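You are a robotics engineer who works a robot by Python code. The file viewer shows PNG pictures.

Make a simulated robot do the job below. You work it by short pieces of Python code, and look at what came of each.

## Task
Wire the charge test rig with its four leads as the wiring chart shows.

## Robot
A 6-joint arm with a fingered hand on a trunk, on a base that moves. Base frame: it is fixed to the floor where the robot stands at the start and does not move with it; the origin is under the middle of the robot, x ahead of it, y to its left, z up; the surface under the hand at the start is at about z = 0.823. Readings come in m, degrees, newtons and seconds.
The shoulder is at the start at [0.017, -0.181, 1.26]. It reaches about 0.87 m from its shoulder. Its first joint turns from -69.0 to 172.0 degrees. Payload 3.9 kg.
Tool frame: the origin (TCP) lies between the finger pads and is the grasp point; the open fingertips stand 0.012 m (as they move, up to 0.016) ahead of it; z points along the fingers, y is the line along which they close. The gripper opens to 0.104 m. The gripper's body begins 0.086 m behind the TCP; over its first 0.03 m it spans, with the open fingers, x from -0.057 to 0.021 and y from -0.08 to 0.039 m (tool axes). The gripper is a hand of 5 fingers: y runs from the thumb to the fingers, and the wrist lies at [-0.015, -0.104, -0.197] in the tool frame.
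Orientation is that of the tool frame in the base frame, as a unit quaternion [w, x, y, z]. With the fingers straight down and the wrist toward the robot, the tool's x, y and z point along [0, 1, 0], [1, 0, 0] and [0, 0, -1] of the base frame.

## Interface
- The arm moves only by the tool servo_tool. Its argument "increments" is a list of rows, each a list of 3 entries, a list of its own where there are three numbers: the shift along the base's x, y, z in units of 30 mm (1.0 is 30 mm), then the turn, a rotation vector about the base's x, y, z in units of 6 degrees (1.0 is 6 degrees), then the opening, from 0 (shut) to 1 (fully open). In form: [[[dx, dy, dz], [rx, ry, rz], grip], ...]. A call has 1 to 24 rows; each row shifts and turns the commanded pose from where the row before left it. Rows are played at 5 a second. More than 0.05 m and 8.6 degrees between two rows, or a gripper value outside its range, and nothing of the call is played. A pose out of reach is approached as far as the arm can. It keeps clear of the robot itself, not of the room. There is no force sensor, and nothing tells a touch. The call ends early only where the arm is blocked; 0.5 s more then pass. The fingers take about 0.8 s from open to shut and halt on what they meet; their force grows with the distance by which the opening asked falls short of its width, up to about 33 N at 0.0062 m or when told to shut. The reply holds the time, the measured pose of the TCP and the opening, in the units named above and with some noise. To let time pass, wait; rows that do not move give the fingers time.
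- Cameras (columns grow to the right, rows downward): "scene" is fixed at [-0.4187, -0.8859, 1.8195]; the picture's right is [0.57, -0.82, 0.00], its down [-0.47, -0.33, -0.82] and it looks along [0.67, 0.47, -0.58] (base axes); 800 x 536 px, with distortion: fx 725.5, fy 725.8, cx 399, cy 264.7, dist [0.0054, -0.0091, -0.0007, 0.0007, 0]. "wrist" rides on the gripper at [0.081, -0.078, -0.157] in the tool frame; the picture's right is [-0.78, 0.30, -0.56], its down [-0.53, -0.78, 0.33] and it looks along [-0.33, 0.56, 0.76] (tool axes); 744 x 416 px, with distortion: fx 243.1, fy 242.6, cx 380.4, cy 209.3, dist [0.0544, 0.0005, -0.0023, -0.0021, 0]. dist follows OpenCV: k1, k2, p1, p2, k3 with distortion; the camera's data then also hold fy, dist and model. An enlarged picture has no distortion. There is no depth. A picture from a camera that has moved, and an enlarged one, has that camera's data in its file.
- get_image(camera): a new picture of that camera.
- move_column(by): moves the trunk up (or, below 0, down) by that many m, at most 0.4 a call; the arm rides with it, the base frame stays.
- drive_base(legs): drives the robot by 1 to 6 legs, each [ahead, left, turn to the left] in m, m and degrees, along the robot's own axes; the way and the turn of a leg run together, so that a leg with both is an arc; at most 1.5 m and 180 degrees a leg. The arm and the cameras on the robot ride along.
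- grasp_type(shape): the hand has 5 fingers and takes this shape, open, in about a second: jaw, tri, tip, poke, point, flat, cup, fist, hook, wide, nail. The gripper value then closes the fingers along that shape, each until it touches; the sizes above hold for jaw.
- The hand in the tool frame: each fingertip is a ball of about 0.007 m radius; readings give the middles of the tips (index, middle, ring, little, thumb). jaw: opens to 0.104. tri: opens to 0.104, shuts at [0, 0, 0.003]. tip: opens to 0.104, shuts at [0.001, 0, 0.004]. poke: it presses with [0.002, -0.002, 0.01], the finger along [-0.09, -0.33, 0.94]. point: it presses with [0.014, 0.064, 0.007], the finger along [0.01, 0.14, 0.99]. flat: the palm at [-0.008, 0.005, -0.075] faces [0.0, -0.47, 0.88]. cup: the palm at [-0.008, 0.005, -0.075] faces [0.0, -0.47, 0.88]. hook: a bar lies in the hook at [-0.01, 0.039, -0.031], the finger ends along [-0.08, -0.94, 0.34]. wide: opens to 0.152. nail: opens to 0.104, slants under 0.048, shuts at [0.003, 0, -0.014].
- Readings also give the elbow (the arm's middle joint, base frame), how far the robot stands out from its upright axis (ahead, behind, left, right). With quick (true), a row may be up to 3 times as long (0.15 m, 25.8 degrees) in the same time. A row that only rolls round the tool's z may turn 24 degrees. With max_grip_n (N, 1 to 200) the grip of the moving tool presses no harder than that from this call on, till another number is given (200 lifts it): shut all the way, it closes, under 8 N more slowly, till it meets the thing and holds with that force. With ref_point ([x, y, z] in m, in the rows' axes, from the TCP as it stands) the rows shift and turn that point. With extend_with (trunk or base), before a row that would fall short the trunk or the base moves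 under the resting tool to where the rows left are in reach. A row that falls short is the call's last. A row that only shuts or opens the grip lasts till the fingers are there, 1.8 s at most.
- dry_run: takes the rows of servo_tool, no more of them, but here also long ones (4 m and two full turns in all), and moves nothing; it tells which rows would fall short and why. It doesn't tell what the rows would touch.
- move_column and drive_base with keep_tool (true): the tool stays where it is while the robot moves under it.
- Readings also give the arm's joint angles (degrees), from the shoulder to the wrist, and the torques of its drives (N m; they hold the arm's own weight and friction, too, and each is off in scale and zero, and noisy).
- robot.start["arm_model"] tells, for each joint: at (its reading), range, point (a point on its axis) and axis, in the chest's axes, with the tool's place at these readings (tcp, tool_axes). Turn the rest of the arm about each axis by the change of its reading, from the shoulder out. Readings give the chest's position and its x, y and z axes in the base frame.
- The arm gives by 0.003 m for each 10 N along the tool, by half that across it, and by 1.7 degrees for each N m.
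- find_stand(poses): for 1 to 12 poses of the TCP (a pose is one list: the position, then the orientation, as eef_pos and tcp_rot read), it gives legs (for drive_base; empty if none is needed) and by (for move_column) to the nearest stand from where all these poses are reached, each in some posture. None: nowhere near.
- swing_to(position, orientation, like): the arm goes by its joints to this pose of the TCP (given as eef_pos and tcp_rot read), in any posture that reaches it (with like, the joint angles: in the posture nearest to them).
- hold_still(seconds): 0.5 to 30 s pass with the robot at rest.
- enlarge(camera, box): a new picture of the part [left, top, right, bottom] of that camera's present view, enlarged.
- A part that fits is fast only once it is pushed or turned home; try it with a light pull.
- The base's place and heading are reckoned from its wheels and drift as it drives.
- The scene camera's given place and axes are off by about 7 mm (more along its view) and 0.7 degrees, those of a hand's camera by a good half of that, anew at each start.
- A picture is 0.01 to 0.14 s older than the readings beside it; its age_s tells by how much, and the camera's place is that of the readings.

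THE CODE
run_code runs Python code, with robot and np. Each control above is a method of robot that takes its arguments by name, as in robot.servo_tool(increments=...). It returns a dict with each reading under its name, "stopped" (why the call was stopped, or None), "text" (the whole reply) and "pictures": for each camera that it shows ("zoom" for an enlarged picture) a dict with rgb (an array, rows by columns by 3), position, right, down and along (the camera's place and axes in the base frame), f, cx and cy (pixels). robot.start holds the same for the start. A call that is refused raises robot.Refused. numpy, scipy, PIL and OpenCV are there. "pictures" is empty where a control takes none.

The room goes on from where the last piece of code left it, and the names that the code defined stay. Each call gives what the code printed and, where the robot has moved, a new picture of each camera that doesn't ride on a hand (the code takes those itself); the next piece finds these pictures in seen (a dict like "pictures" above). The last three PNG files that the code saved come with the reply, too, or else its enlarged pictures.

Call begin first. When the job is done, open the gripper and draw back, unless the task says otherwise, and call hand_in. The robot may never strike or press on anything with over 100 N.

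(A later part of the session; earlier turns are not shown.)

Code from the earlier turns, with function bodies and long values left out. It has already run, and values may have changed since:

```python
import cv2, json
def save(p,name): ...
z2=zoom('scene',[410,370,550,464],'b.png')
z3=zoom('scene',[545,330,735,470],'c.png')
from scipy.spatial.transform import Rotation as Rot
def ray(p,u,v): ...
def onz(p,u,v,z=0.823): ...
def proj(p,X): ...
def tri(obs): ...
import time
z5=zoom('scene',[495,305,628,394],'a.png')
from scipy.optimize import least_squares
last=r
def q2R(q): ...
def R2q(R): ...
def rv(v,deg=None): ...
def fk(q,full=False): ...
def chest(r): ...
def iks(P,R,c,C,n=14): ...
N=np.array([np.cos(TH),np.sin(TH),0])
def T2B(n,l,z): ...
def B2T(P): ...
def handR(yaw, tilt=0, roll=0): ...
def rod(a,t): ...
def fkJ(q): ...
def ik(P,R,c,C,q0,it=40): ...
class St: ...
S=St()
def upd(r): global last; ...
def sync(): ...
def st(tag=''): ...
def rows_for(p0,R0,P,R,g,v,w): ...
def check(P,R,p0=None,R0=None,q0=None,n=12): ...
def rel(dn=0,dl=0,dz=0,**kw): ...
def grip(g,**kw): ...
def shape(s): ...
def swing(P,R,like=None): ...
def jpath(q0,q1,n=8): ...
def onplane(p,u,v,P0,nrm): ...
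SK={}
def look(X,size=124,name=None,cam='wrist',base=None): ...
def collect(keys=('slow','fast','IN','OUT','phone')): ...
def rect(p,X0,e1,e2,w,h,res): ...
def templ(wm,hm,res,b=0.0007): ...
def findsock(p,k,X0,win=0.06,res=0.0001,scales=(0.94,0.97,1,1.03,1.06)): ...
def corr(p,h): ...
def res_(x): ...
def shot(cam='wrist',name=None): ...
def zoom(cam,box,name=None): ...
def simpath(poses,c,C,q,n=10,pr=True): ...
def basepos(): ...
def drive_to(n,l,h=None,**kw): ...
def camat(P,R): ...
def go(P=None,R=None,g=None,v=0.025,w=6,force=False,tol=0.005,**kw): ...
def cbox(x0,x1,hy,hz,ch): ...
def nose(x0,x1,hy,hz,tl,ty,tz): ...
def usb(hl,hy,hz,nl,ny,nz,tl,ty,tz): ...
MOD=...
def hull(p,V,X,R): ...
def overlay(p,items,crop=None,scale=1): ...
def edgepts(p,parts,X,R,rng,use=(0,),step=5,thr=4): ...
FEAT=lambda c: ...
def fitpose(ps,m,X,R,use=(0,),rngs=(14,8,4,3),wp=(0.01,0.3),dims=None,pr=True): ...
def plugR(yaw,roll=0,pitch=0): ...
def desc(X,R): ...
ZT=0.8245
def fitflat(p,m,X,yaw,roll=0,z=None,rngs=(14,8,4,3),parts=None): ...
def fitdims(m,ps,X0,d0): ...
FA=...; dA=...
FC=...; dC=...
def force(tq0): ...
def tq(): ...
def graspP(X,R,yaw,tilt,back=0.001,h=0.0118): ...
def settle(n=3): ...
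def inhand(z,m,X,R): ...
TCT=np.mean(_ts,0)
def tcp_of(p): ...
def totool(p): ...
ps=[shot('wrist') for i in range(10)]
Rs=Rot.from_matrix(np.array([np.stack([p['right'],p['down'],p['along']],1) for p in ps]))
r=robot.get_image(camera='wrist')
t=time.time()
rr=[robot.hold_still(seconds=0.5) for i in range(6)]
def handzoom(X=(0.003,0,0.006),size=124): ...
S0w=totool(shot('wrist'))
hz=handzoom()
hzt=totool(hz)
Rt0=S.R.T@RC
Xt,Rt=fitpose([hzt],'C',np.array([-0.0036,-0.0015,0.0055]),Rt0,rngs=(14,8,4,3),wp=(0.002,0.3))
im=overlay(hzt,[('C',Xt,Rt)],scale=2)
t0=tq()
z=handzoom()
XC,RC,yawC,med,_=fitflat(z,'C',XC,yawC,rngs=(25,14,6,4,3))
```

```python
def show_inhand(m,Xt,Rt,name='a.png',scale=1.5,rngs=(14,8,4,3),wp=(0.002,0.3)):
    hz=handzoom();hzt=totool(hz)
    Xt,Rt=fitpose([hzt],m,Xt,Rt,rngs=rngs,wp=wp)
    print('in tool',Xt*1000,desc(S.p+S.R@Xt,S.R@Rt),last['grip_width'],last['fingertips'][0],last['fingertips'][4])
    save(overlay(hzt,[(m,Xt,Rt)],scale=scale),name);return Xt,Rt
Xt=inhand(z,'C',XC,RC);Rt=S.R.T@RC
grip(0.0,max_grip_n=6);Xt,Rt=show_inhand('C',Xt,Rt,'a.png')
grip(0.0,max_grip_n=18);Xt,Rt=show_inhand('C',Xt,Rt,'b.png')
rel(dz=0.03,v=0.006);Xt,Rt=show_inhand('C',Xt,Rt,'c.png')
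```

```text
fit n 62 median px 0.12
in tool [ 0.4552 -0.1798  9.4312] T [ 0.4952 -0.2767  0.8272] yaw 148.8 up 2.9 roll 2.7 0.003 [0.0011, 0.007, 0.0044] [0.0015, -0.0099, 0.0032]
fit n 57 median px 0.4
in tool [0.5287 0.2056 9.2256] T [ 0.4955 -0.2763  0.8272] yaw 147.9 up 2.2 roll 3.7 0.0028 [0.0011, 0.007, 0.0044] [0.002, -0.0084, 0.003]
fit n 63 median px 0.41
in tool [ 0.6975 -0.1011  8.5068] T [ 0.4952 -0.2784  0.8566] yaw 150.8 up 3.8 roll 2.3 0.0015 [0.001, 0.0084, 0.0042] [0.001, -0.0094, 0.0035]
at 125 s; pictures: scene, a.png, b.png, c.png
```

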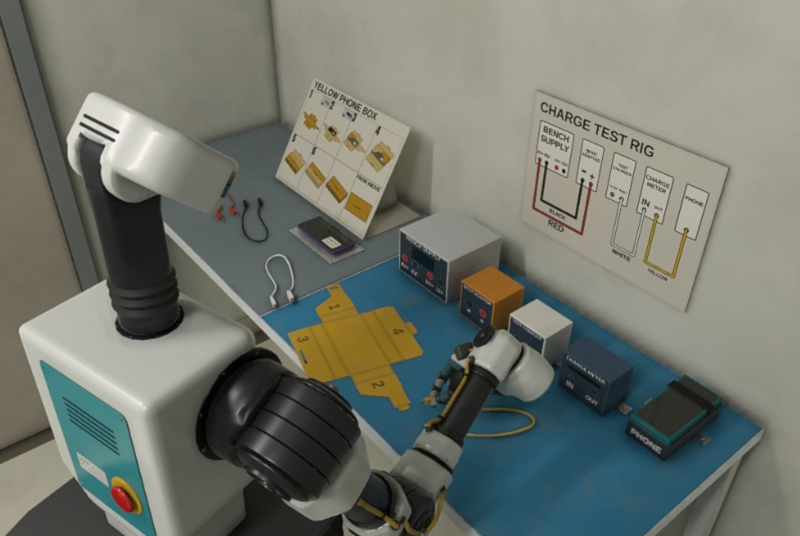

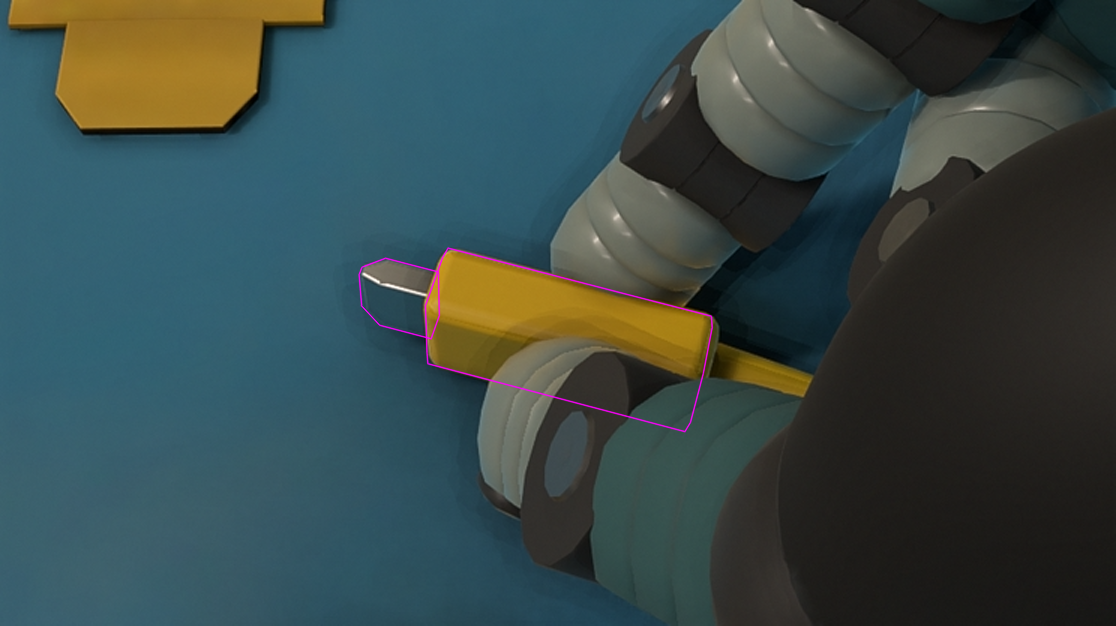

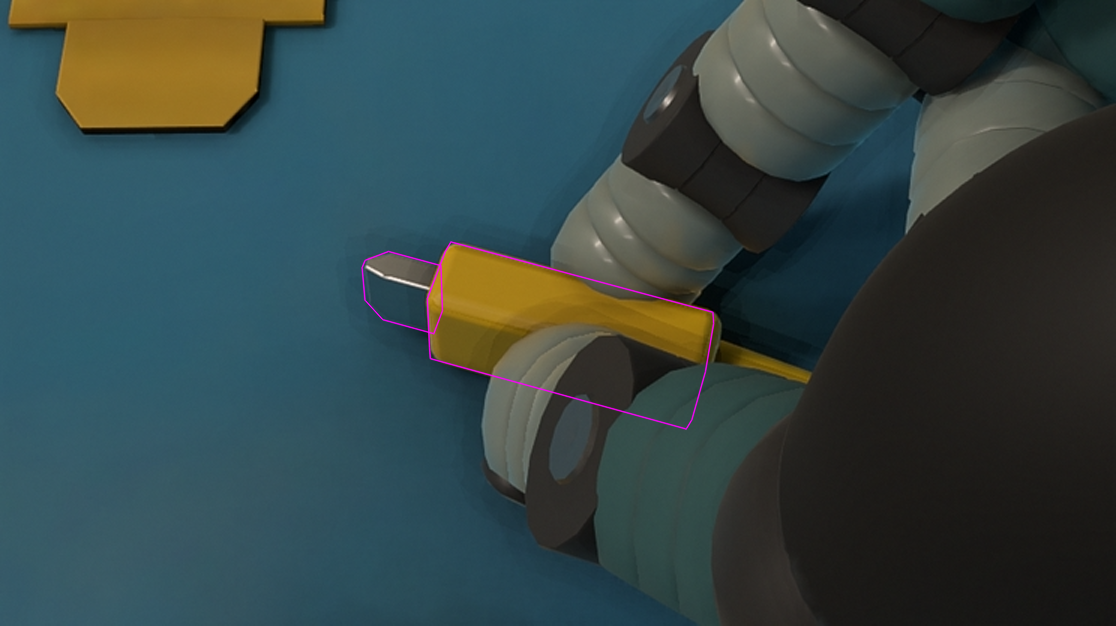

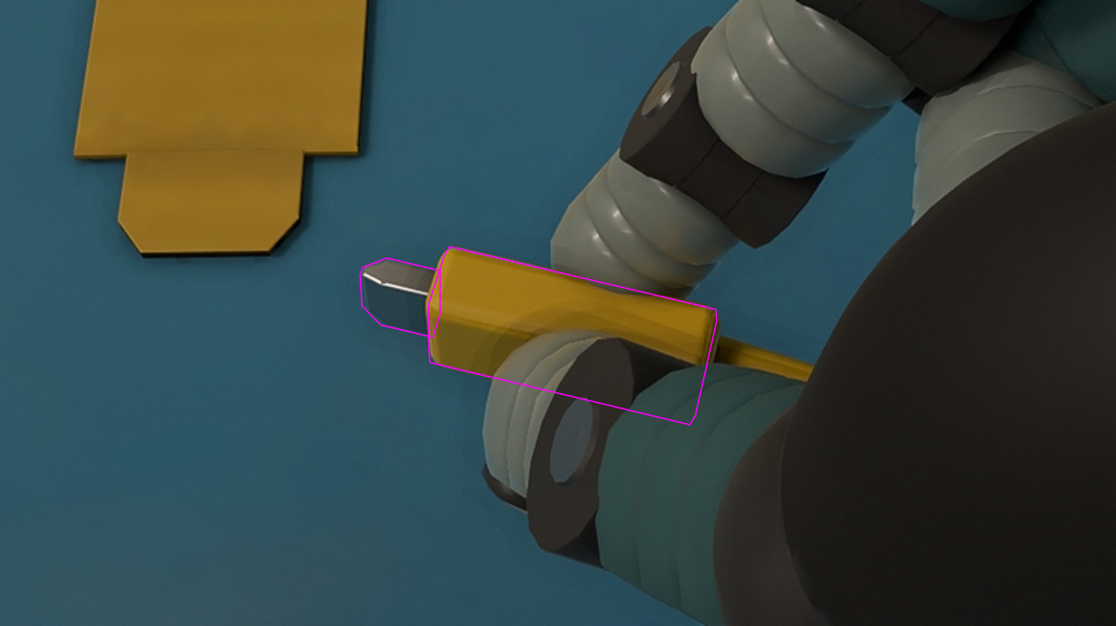

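```python
H0=-16.7
go(T2B(0.55,-0.31,0.89),handR(H0+135,35),v=0.012,w=4);
go(T2B(0.60,-0.40,0.90),handR(H0+90,35,20),v=0.012,w=4);st()
go(T2B(0.61,-0.47,0.905),handR(H0+45,35,50),v=0.012,w=4);st()
Xt,Rt=show_inhand('C',Xt,Rt,'a.png');w=shot('wrist','b.png')
```

```text
T [ 0.5986 -0.401   0.9016] err [-1.4 -1.   1.6] rot err [-0.3 -0.1  0.1] w 0.002 q [ 24.7  13.3  96.3  32.7 -89.7  40.5] elb [ 0.26 -0.55  0.98] t 130.2
 T [ 0.6084 -0.47    0.9063] err [-1.6  0.   1.3] rot err [0.  0.3 0.3] w 0.0037 q [ 22.2  26.   96.3  44.7 -94.   94. ] elb [ 0.26 -0.62  0.99] t 133.4
fit n 63 median px 0.11
in tool [ 1.7431 -1.6019  5.9238] T [ 0.609  -0.4638  0.9051] yaw 43.6 up 2.8 roll 52.2 0.0037 [0.0013, 0.0066, 0.0044] [0.0018, -0.0096, 0.0027]
at 133 s; pictures: scene, a.png, b.png
```

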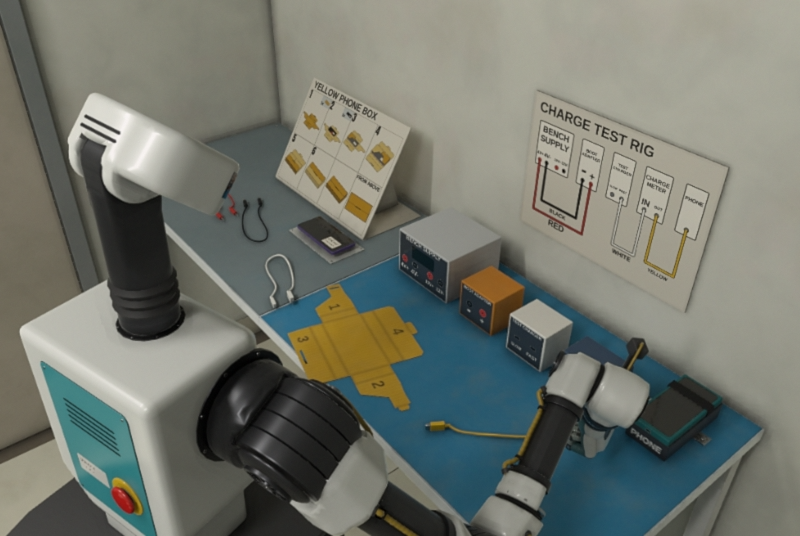

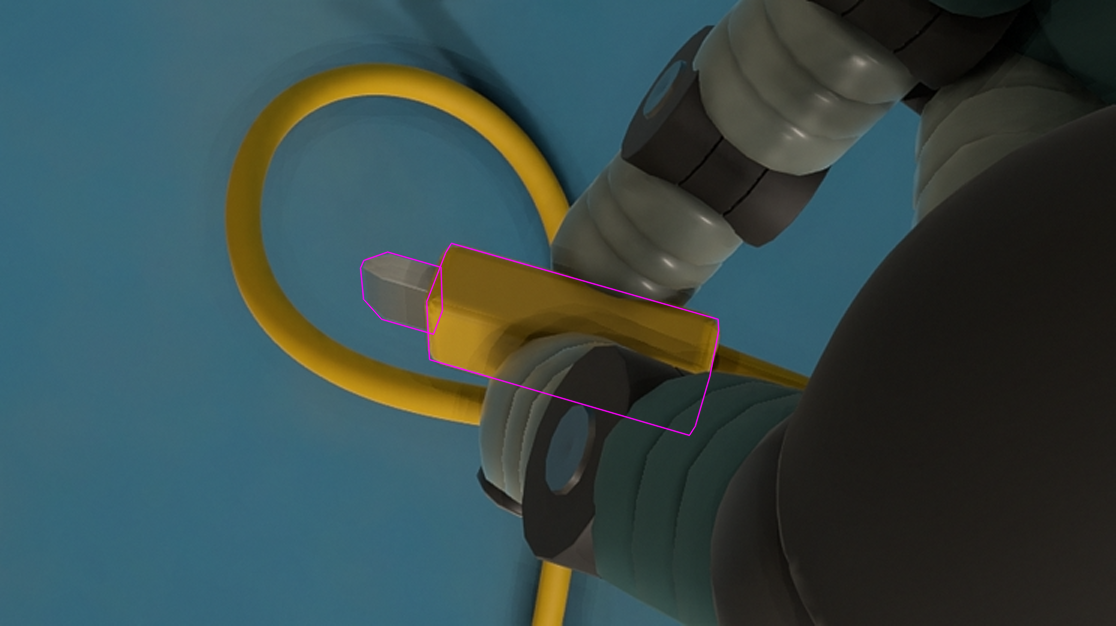

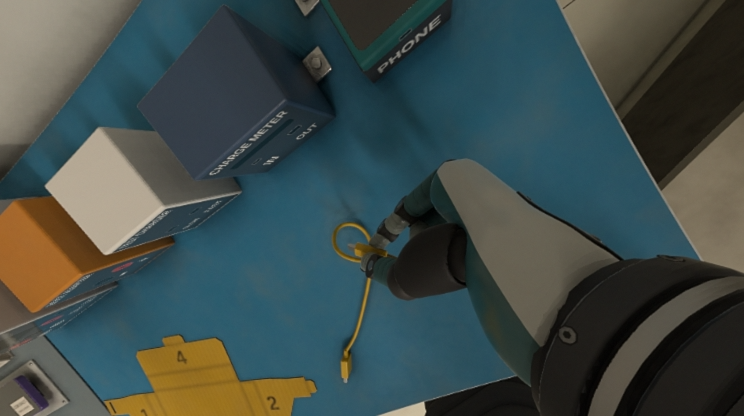

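```python
go(T2B(0.63,-0.55,0.90),handR(H0+10,35,80),v=0.012,w=4);st()
go(T2B(0.65,-0.569,0.89),handR(H0,35,88),v=0.012,w=4);st()
Xt,Rt=show_inhand('C',Xt,Rt,'a.png');w=shot('wrist','b.png');z=look(S.p,160,'c.png',cam='scene')
```

```text
T [ 0.6274 -0.5503  0.8993] err [-2.6 -0.3 -0.7] rot err [-0.1  0.2  0.1] w 0.0037 q [  9.   45.1  93.4  75.5 -66.1 127.5] elb [ 0.21 -0.73  1.03] t 136.2
 T [ 0.6482 -0.5704  0.8898] err [-1.8 -1.4 -0.2] rot err [0.1 0.1 0.1] w 0.0037 q [  7.7  45.2  88.7  80.6 -56.6 130.7] elb [ 0.21 -0.73  1.03] t 137.5
fit n 62 median px 0.44
in tool [ 2.5559 -1.956   4.9269] T [ 0.6532 -0.5677  0.8917] yaw -2.7 up -0.5 roll 90.2 0.0037 [0.0013, 0.0066, 0.0044] [0.0018, -0.0096, 0.0027]
at 137 s; pictures: scene, a.png, b.png, c.png
```

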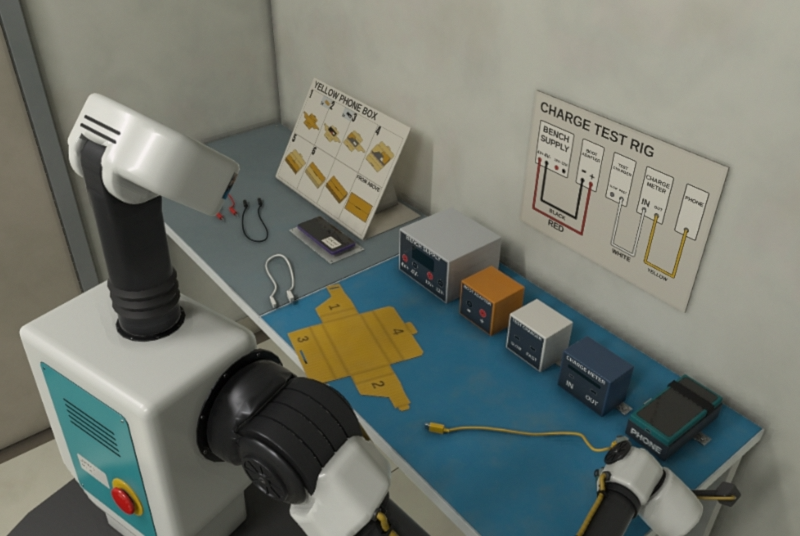

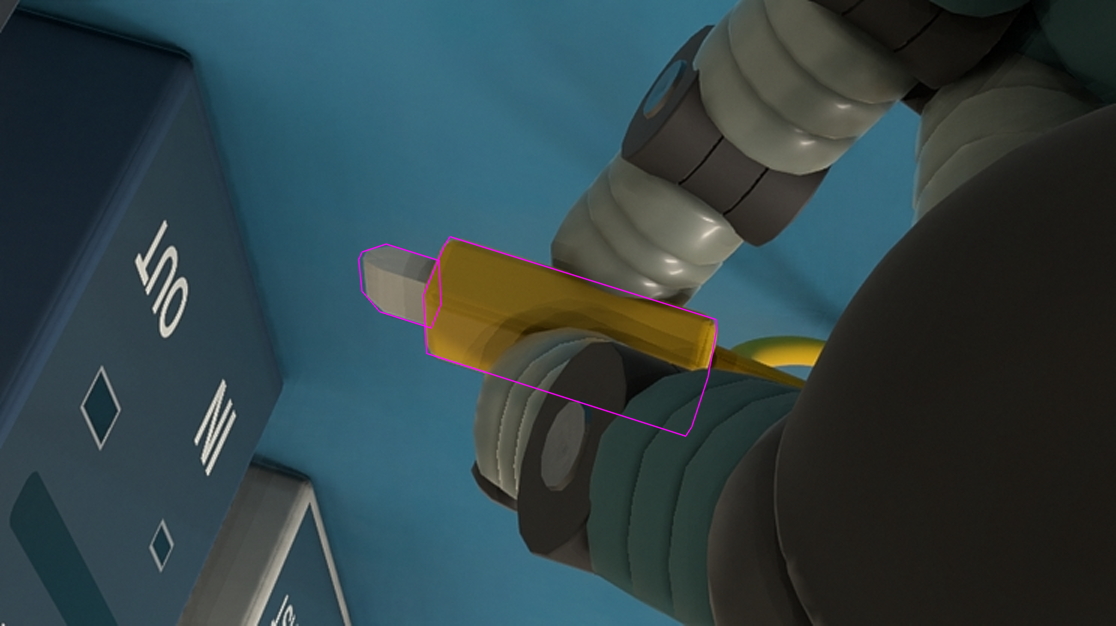

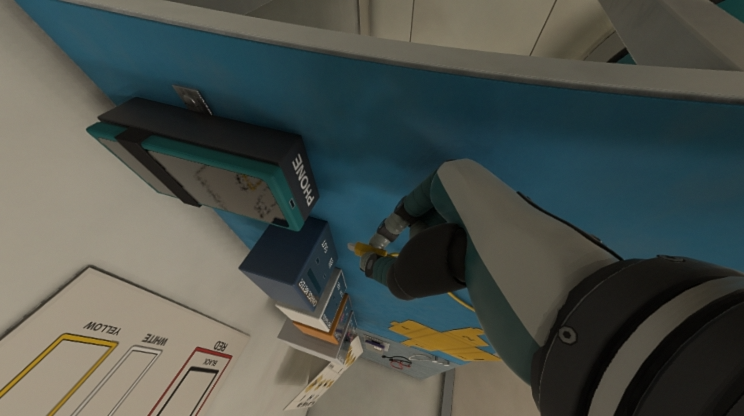

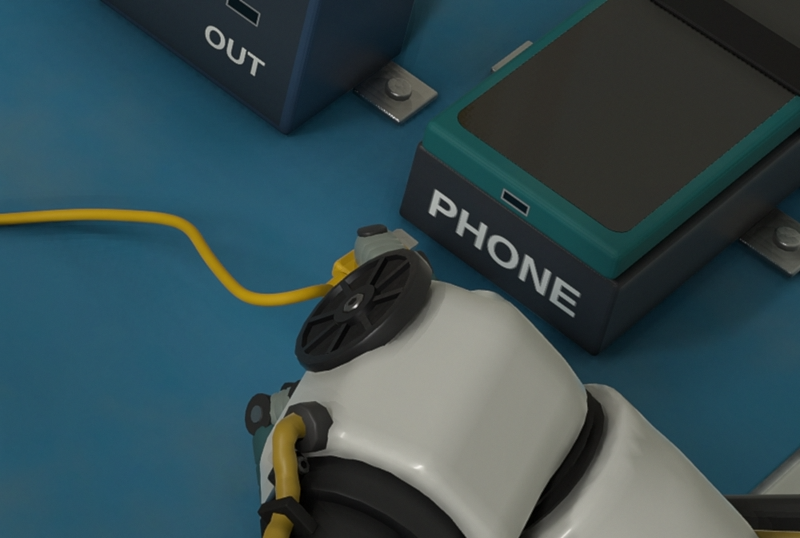

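```python
def sockpix(k,cam,X0,size=None,win=0.04):
    z=look(X0,size or (124 if cam=='wrist' else 133),cam=cam)
    sc,uv,s,X=findsock(z,k,X0,win=win);return z,sc,uv,X
zw,sc,uv,X=sockpix('phone','wrist',SK['phone']);print(sc,B2T(X))
o,d=ray(zw,*uv);print('on z',B2T(o+d*(SK['phone'][2]-o[2])/d[2]))
zs,sc,uvs,Xs=sockpix('phone','scene',SK['phone']);print(sc,B2T(Xs))
go(T2B(0.685,-0.572,0.882),v=0.008);rel(dz=-0.002);t0=tq()
for i in range(6):
    rel(dz=-0.002);F=force(t0);print(round((S.p[2]-ZT)*1000,1),F.round(1))
    if F[2]>3:break
st()
w=look(SK['phone']-N*0.02,124,'a.png');z=look(SK['phone']-N*0.02,133,'b.png',cam='scene');shot('wrist','c.png');
```

```text
0.9663776755332947 [ 0.7328 -0.5725  0.8694]
on z [ 0.7338 -0.5709  0.8684]
0.9139750003814697 [ 0.7328 -0.5611  0.8566]
54.0 [ 3.1  0.7 -1.7]
52.8 [ 1.8 -0.2 -0.1]
51.9 [-0.3 -0.7  0.3]
48.7 [ 0.7 -0.3 -0.9]
47.3 [ 1.2 -0.2  0.2]
44.4 [-1.  -1.   0.4]
 T [ 0.6842 -0.5717  0.8689] err [-0.8  0.3  0.9] rot err [0.1 0.1 0.4] w 0.0039 q [ 17.8  39.2  74.9  78.1 -61.3 122.2] elb [ 0.24 -0.69  1.03] t 143.6
at 144 s; pictures: scene, a.png, b.png, c.png
```

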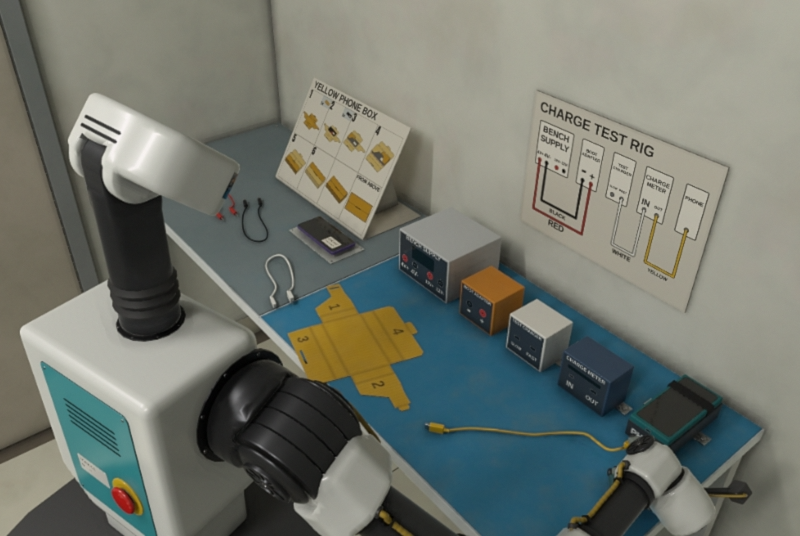

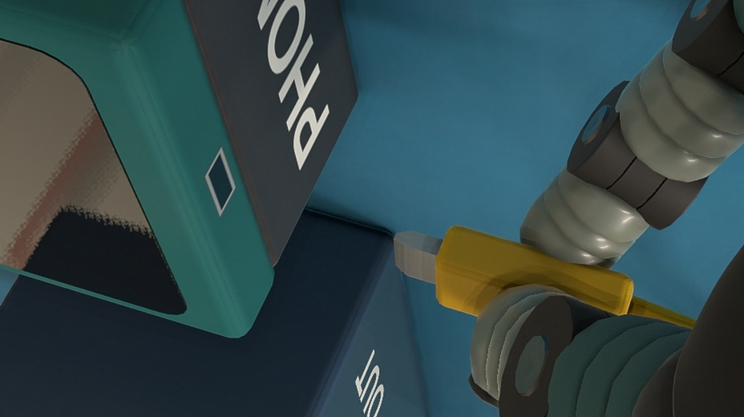

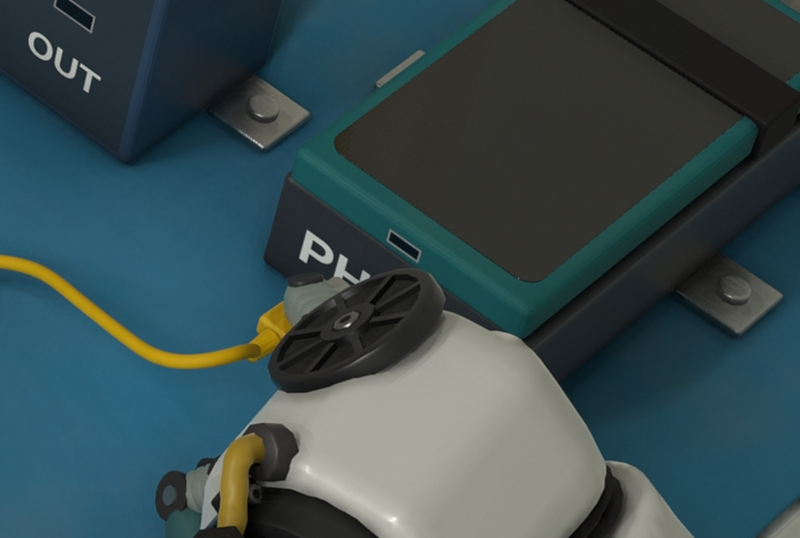

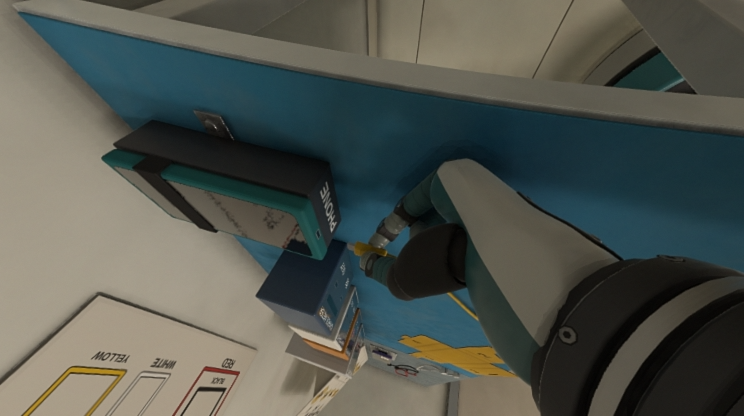

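```python
# calibrate scene camera on the sockets and the plugs as they lay at the start
sobs=[]
for k,p in [('slow',z5),('fast',z5),('IN',z3),('OUT',z3),('phone',z3)]:
    sc,uv,s_,X=findsock(p,k,SK[k]);sobs.append((p,uv,SK[k]))
for m,F,uv in [('A',FA,(150,320)),('C',FC,(125,230))]:
    X,R,yw,med,_=fitflat(z2,m,onz(z2,*uv,0.83),146);sobs.append((z2,proj(z2,X),(F[0][0]+F[1][0])/2))
def f(h):
    out=[]
    for p,uv,X in sobs:
        o,d=ray(corr(p,h),*uv);e=X-o;out.append((e-d*(e@d))*1000)
    return np.r_[np.concatenate(out),h[:3]/0.007*0.4,h[3:]/0.01*0.4]
s_=least_squares(f,np.zeros(6)+1e-6,x_scale=0.001);HS=s_.x;print(HS[:3]*1000,np.degrees(HS[3:]),np.linalg.norm(s_.fun[:-6].reshape(-1,3),axis=1))
def shifted(p,X,uv):
    q=dict(p);d=np.array(uv)-proj(p,X);q['cx']=p['cx']+d[0];q['cy']=p['cy']+d[1];return q
def moved(p,X,uv):
    o,d=ray(p,*uv);e=X-o;e=e-d*(e@d);q=dict(p);q['position']=p['position']+e;return q,e
def edgepts(p,parts,X,R,rng,use=(0,),step=4,thr=4):
    img=cv2.GaussianBlur(p['rgb'].astype(np.float32),(0,0),0.8);H,W=img.shape[:2];out=[]
    hs=[hull(p,V,X,R) for V in parts];mask=p.get('mask')
    for k in use:
        uv,idx=hs[k];cen=uv[idx].mean(0)
        for i in range(len(idx)):
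            a,b=idx[i],idx[(i+1)%len(idx)];d=uv[b]-uv[a];l=np.linalg.norm(d)
            if l<3:continue
            nrm=np.array([d[1],-d[0]])/l
            if nrm@(uv[a]-cen)<0:nrm=-nrm
            for t in (np.arange(max(1,int(l/step)))+.5)/max(1,int(l/step)):
                q=uv[a]+t*d
                if any(j!=k and (k!=0 or p.get('excl',True)) and cv2.pointPolygonTest(hs[j][0][hs[j][1]],(float(q[0]),float(q[1])),True)>-1.5 for j in range(len(parts))):continue
                s=np.arange(-rng-1,rng+1.01,.5);Q=(q+s[:,None]*nrm).astype(np.float32)
                if Q.min()<0 or Q[:,0].max()>W-1 or Q[:,1].max()>H-1:continue
                if mask is not None and not mask[int(q[1]),int(q[0])]:continue
                c=cv2.remap(img,Q[None,:,0],Q[None,:,1],cv2.INTER_LINEAR)[0]
                f=FEAT(c);g=(f[:-4]-f[4:]) if k==0 else np.linalg.norm(c[:-4]-c[4:],axis=1)
                j=np.argmax(g*(1-0.3*np.abs(s[2:-2])/rng));ds=0
                if 0<j<len(g)-1 and g[j-1]+g[j+1]-2*g[j]<0: ds=np.clip(0.5*(g[j-1]-g[j+1])/(g[j-1]+g[j+1]-2*g[j]),-1,1)*.5
                if g[j]>thr:out.append((k,a,b,t,q+(s[2+j]+ds)*nrm,nrm))
    return out
def polymask(p,polys,inside=True):
    m=np.zeros(p['rgb'].shape[:2],np.uint8)
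    for po in polys:cv2.fillPoly(m,[np.array(po,np.int32)],1)
    return m>0 if inside else m==0
def crop(im,uv,w=240,h=160,s=3):
    return cv2.resize(cv2.getRectSubPix(im,(w,h),(float(uv[0]),float(uv[1]))),None,fx=s,fy=s,interpolation=cv2.INTER_CUBIC)
def ovc(p,items,X,w=240,h=160,s=3,marks=()):
    im=overlay(p,items,scale=s);uv=(proj(p,X)+.5)*s-.5
    for M in marks:
        u=(proj(p,M)+.5)*s-.5;cv2.drawMarker(im,(int(round(u[0])),int(round(u[1]))),(0,255,0),cv2.MARKER_CROSS,9,1)
    return cv2.getRectSubPix(im,(w*s,h*s),(float(round(uv[0])),float(round(uv[1]))))
def both(k,Xc):
    out=[]
    for cam in('wrist','scene'):
        z=look(Xc,124 if cam=='wrist' else 133,cam=cam)
        sc,uv,s,X=findsock(z,k,SK[k],win=0.035)
        if sc>0.75: z,e=moved(z,SK[k],uv);print(cam,'socket',round(sc,2),'cam shift',(B2T(e)*1000).round(1));SHIFT[cam,k]=e
        else: print(cam,'socket not seen',round(sc,2));z['position']=z['position']+SHIFT.get((cam,k),0)
        out.append(z)
    return out
SHIFT={}
zw,zs=both('phone',SK['phone']-N*0.022)
P_,R_=tcp_of(zw);X0=P_+R_@Xt;R0=R_@Rt
save(np.hstack([ovc(zw,[('C',X0,R0)],X0,w=300,h=200,s=2),ovc(zs,[('C',X0,R0)],X0,w=150,h=100,s=4)]),'a.png');print(proj(zs,X0),proj(zw,X0),desc(X0,R0))
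```

```text
[-0.5535 -0.9304  4.9777] [-0.1135  0.5041 -0.3639] [0.0644 0.2504 0.3494 0.4524 0.0789 0.1884 0.2145]
wrist socket 0.97 cam shift [-1.4 -0.3 -1.8]
scene socket 0.94 cam shift [-0.1  0.2 -0. ]
[349.2056 300.8108] [519.6677 289.2612] T [ 0.6871 -0.5704  0.8705] yaw -2.5 up -0.4 roll 90.2
at 144 s; pictures: a.png
```

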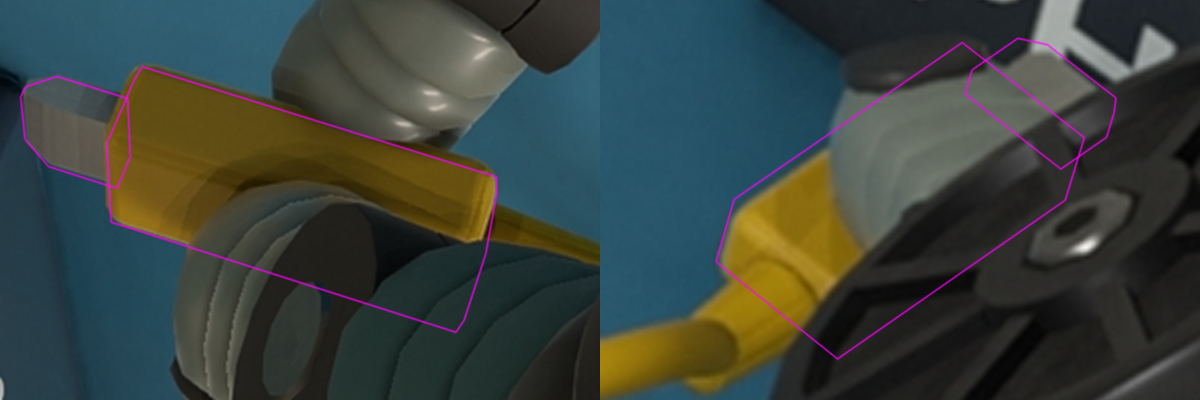

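```python
def colormask(p,thr=15,dil=5):
    # places where plug colour and background meet, away from the grey/black hand
    im=cv2.GaussianBlur(p['rgb'].astype(np.float32),(0,0),1);return im
def handmask(p):
    # wrist pictures: polygon of the thumb in tool-fixed picture coordinates
    q=totool(p);return polymask(p,[proj(q,THUMBPOLY)],False)
_q=totool(zw);_c=proj(zw,X0)
THUMBPOLY=np.array([TCT+ray(_q,_c[0]+(u-300)/2,_c[1]+(v-200)/2)[1]*0.19 for u,v in [(178,250),(215,195),(290,170),(400,200),(475,228),(520,225),(900,300),(900,700),(150,700)]])
zw['mask']=handmask(zw)
_c=proj(zs,X0);zs['mask']=polymask(zs,[[(_c[0]+(u-900)/4,_c[1]+(v-200)/4) for u,v in [(690,270),(700,170),(800,130),(822,185),(760,240),(735,285)]]])
X1,R1=fitpose([zw,zs],'C',X0,R0,rngs=(8,5,3,3),wp=(0.003,0.1));print(desc(X1,R1))
def nosetip(m,X,R): return X+R[:,0]*MOD[m][1][:,0].max()
print('nose - socket',B2T(nosetip('C',X1,R1)-SK['phone'])*1000)
save(np.hstack([ovc(zw,[('C',X1,R1)],X0,w=300,h=200,s=3),ovc(zs,[('C',X1,R1)],X0,w=150,h=100,s=6)]),'a.png')
```

```text
fit n 77 median px 0.49
T [ 0.6873 -0.571   0.8704] yaw -2.5 up 0.3 roll 91.4
nose - socket [-25.92     0.5621   2.1833]
at 144 s; pictures: a.png
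```

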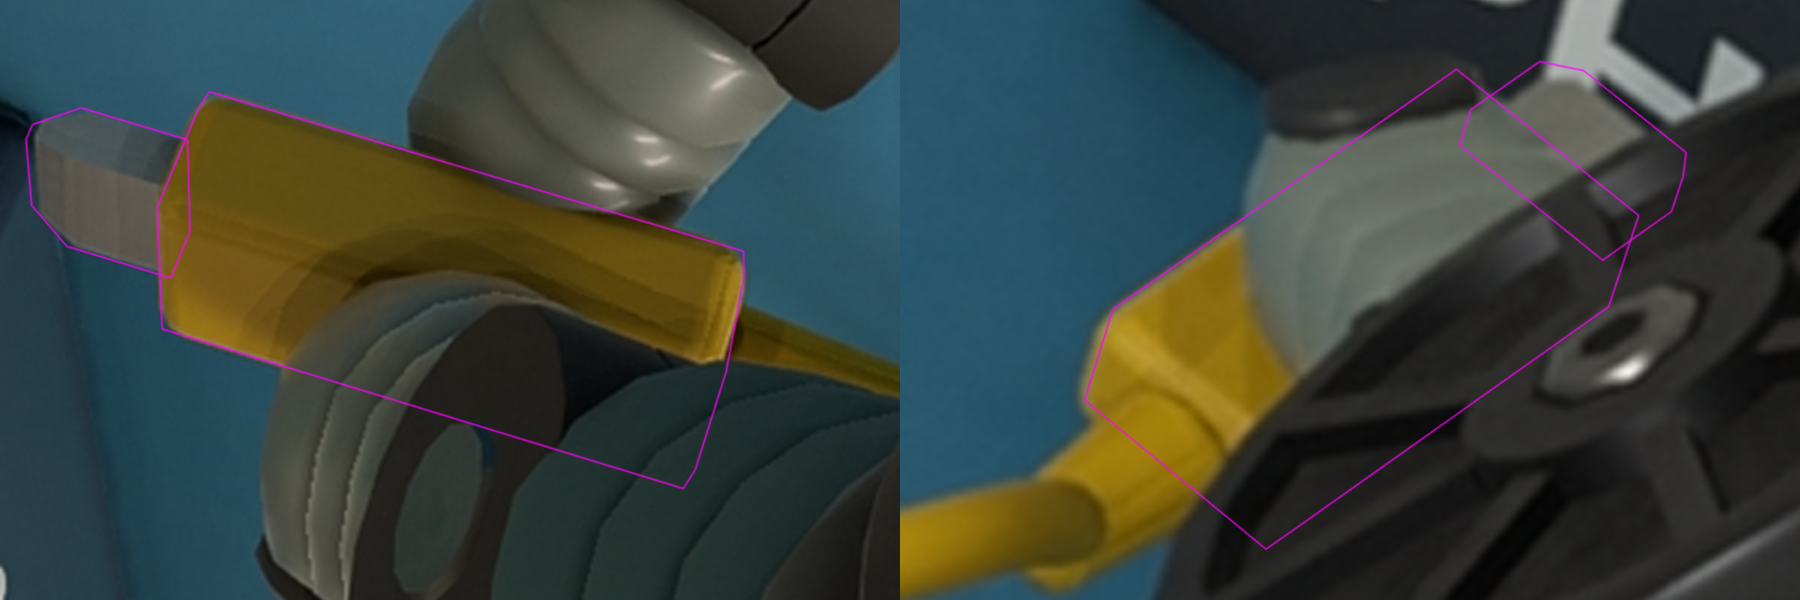

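```python
MOD['C']=usb(*dC,0.0066,0.00125,0.0042,0.002,0.0004,0.003)
NL=dict(C=dC[0]+0.0066,A=dA[0]+0.0095)
def moveplug(X,R,Xd,Rd,v=0.004,w=2):
    dR=Rd@R.T;P=S.cp+(Xd-X)+(dR-np.eye(3))@(S.cp-X);go(P,dR@S.cR,v=v,w=w)
RS=plugR(-0.2,90);NS=RS[:,0]
def want(k,m,gap): return SK[k]-NS*(gap+NL[m])
def remember(zw,X,R):
    P_,R_=tcp_of(zw);return R_.T@(X-P_),R_.T@R
Xt,Rt=remember(zw,X1,R1)
moveplug(X1,R1,want('phone','C',0.006),RS);st()
def measure(k,m,smask,name='a.png',rngs=(8,5,3,3),wp=(0.002,0.05)):
    global Xt,Rt,zw,zs,X1,R1
    zw,zs=both(k,SK[k]-NS*0.014)
    P_,R_=tcp_of(zw);X0=P_+R_@Xt;R0=R_@Rt
    zw['mask']=handmask(zw);ps=[zw]
    if smask is not None:
        _c=proj(zs,X0);zs['mask']=polymask(zs,[np.array(po)+_c for po in smask]);ps.append(zs)
    X1,R1=fitpose(ps,m,X0,R0,rngs=rngs,wp=wp);print(desc(X1,R1),'| nose - socket',(B2T(X1+R1[:,0]*NL[m]-SK[k])*1000).round(2))
    Xt,Rt=remember(zw,X1,R1);print('in tool',(Xt*1000).round(1))
    Xc=X1+R1[:,0]*0.01;mk=[SK[k],X1+R1[:,0]*NL[m]]
    save(np.hstack([ovc(zw,[(m,X1,R1)],Xc,w=360,h=220,s=2,marks=mk),ovc(zs,[(m,X1,R1)],Xc,w=180,h=110,s=4,marks=mk)]),name)
SM=[[((u-900)/4,(v-200)/4) for u,v in [(690,270),(700,170),(800,130),(822,185),(760,240),(735,285)]]]
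measure('phone','C',SM)
```

```text
T [ 0.7053 -0.5736  0.868 ] err [-0.  -0.2  2. ] rot err [-0.   0.4  0.2] w 0.0039 q [ 26.   36.6  65.1  75.4 -66.2 116.2] elb [ 0.27 -0.67  1.03] t 145.2
wrist socket 0.91 cam shift [-1.1 -0.5 -1.5]
scene socket not seen 0.5
fit n 79 median px 0.44
T [ 0.7081 -0.5718  0.8677] yaw -0.6 up -0.2 roll 89.8 | nose - socket [-5.51  0.4  -0.7 ]
in tool [ 3.1 -1.9  4.3]
at 145 s; pictures: scene, a.png
```

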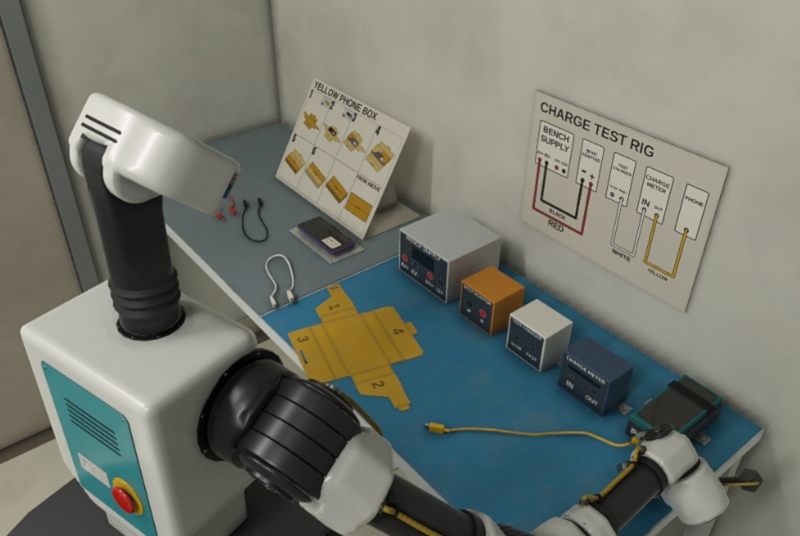

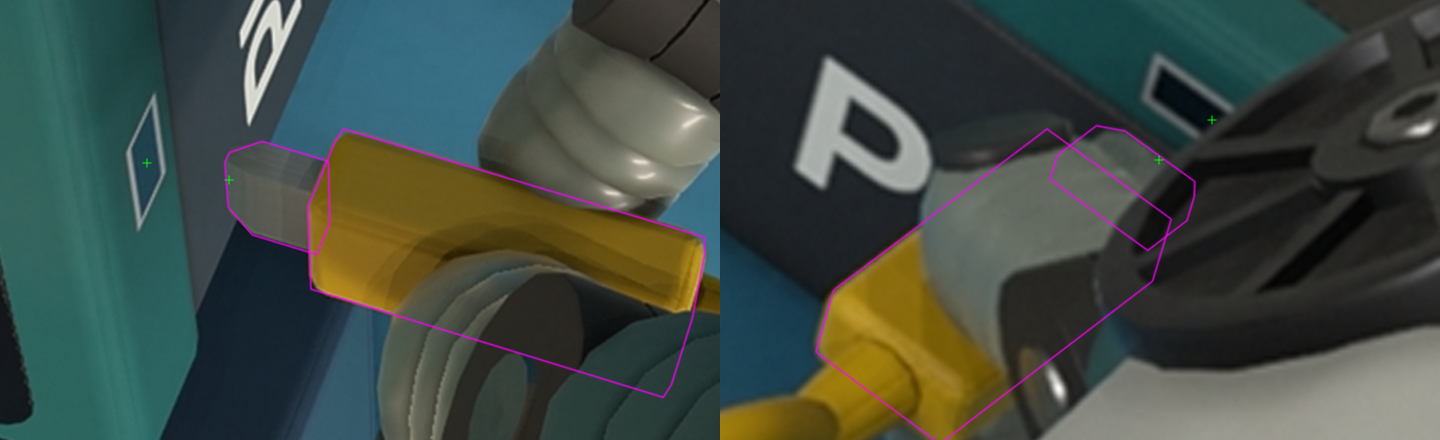

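```python
moveplug(X1,R1,want('phone','C',0.002),RS,v=0.002);measure('phone','C',SM,'a.png')
def push(n,step=0.001,fmax=8,d=None):
    d=NS if d is None else d
    for i in range(n):
        go(S.cp+d*step,force=True,tol=0.02);F=force(T0);print(i,'cmd',(B2T(S.cp)*1000).round(1),'err',(B2T(S.p-S.cp)*1000).round(1),'F',F.round(1))
        if -F@B2T(d)>fmax:break
T0=tq()
push(4,fmax=5);measure('phone','C',SM,'b.png')
```

```text
wrist socket 0.79 cam shift [-1.2 -0.1 -0.8]
scene socket not seen 0.63
fit n 78 median px 0.44
T [ 0.711  -0.5727  0.8691] yaw -0.2 up 0.4 roll 90.5 | nose - socket [-2.55 -0.36  0.89]
in tool [ 3.  -1.8  4.7]
0 cmd [ 709.9 -574.   866.6] err [-1.9  0.6  2.4] F [-3.8 -1.4  2.2]
1 cmd [ 710.9 -574.   866.6] err [-1.7 -0.3  2.3] F [-1.1 -0.7  0.2]
2 cmd [ 711.9 -574.   866.6] err [-1.1  0.   1.3] F [-3.7 -1.2  1.5]
3 cmd [ 712.9 -574.   866.6] err [-2.   0.1  0.1] F [-2.4 -0.8  0.1]
wrist socket not seen 0.49
scene socket not seen 0.47
fit n 78 median px 0.49
T [ 0.7151 -0.5728  0.8684] yaw 0.7 up -0.6 roll 90.6 | nose - socket [ 1.5  -0.14 -0.17]
in tool [ 2.9 -1.9  4.2]
at 148 s; pictures: scene, a.png, b.png
```

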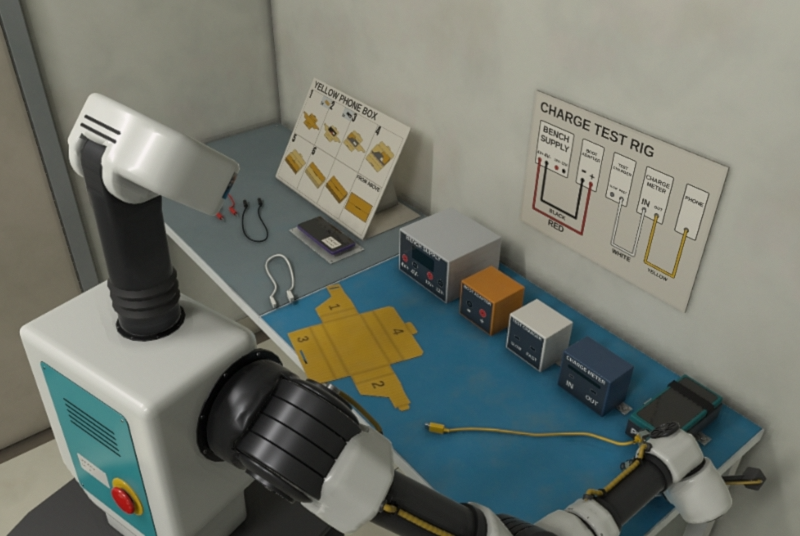

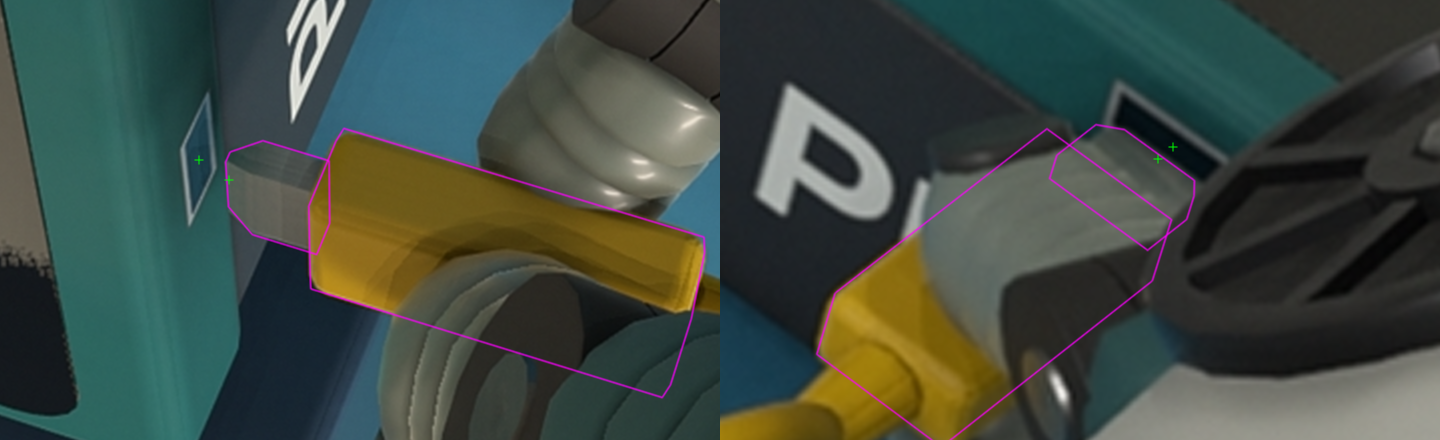

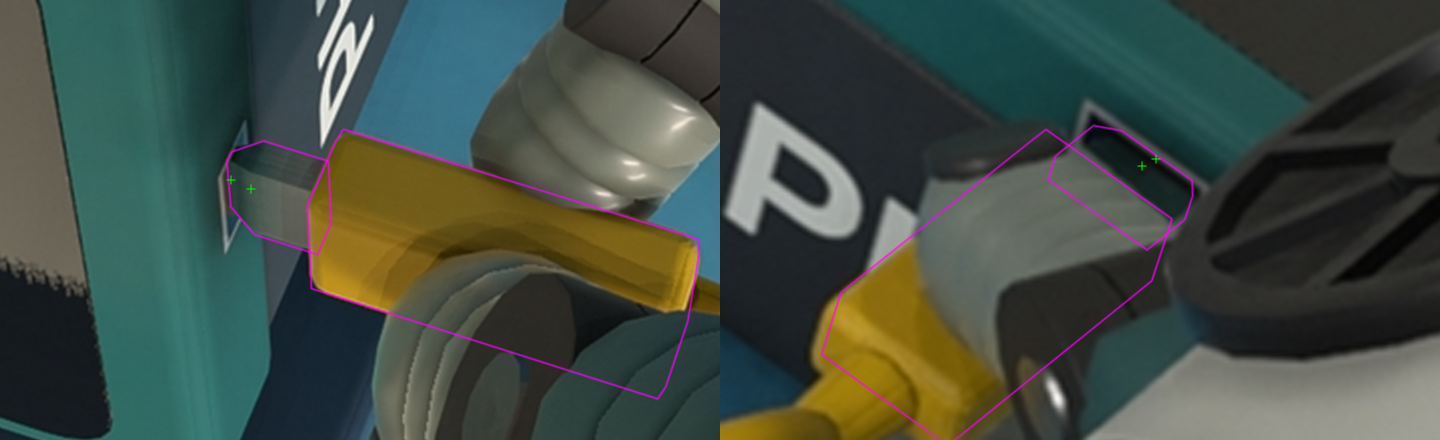

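```python
push(4,fmax=8);measure('phone','C',SM,'a.png');print(last['fingertips'],last['grip_width'])
```

```text
0 cmd [ 713.9 -574.   866.6] err [-2.4  0.2  1.1] F [-5.5 -1.8  1.5]
1 cmd [ 714.9 -574.   866.6] err [-2.1 -1.3  1.5] F [-5.4 -1.3  0.1]
2 cmd [ 715.9 -574.   866.6] err [-2.7 -1.7  1.2] F [-8.5 -2.3  1.6]
wrist socket not seen 0.34
scene socket not seen 0.5
fit n 66 median px 0.46
T [ 0.7167 -0.5729  0.8695] yaw 1.7 up -1.8 roll 90.6 | nose - socket [3.1  0.03 0.6 ]
in tool [ 2.2 -2.2  3.7]
[[0.0011, 0.0067, 0.0035], [-0.0078, -0.0018, -0.0581], [-0.0262, -0.0043, -0.0667], [-0.0372, -0.0056, -0.0707], [0.0023, -0.0087, 0.0032]] 0.0019
at 150 s; pictures: scene, a.png
```

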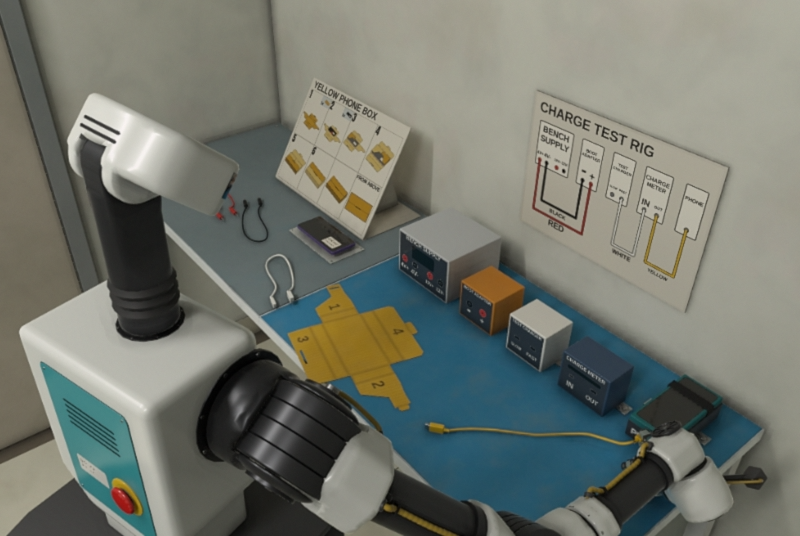

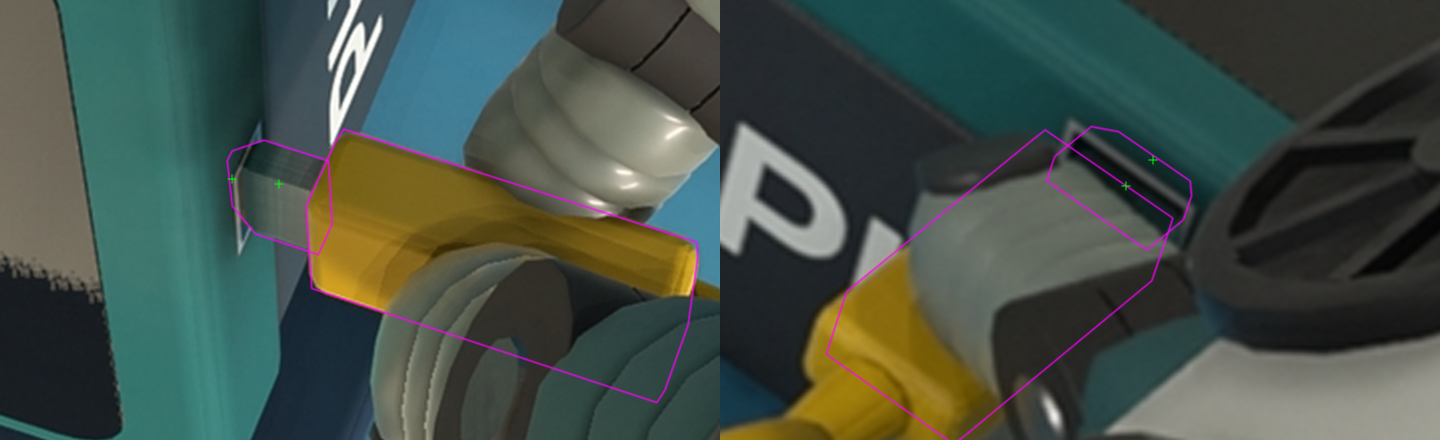

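```python
grip(0.0,max_grip_n=28)
push(3,fmax=13)
def view2(X,name='a.png',sw=3,ss=6):
    zw=look(X,124);zs=look(X,133,cam='scene')
    save(np.hstack([ovc(zw,[],X,w=900//sw,h=600//sw,s=sw),ovc(zs,[],X,w=900//ss,h=600//ss,s=ss)]),name);return zw,zs
view2(SK['phone']-NS*0.012);print(last['fingertips'],last['grip_width'])
```

```text
0 cmd [ 716.9 -574.   866.6] err [-2.5 -1.2  1.3] F [-9.8 -2.3  1.9]
1 cmd [ 717.9 -574.   866.6] err [-3.1 -1.4  1.4] F [-10.6  -2.    1.2]
2 cmd [ 718.9 -574.   866.6] err [-4.  -2.2  0.1] F [-11.2  -2.    0.4]
[[0.0011, 0.0067, 0.0035], [-0.0087, -0.0019, -0.0577], [-0.0262, -0.0043, -0.0667], [-0.0372, -0.0056, -0.0707], [0.0013, -0.0081, 0.0018]] 0.0007
at 151 s; pictures: scene, a.png
```

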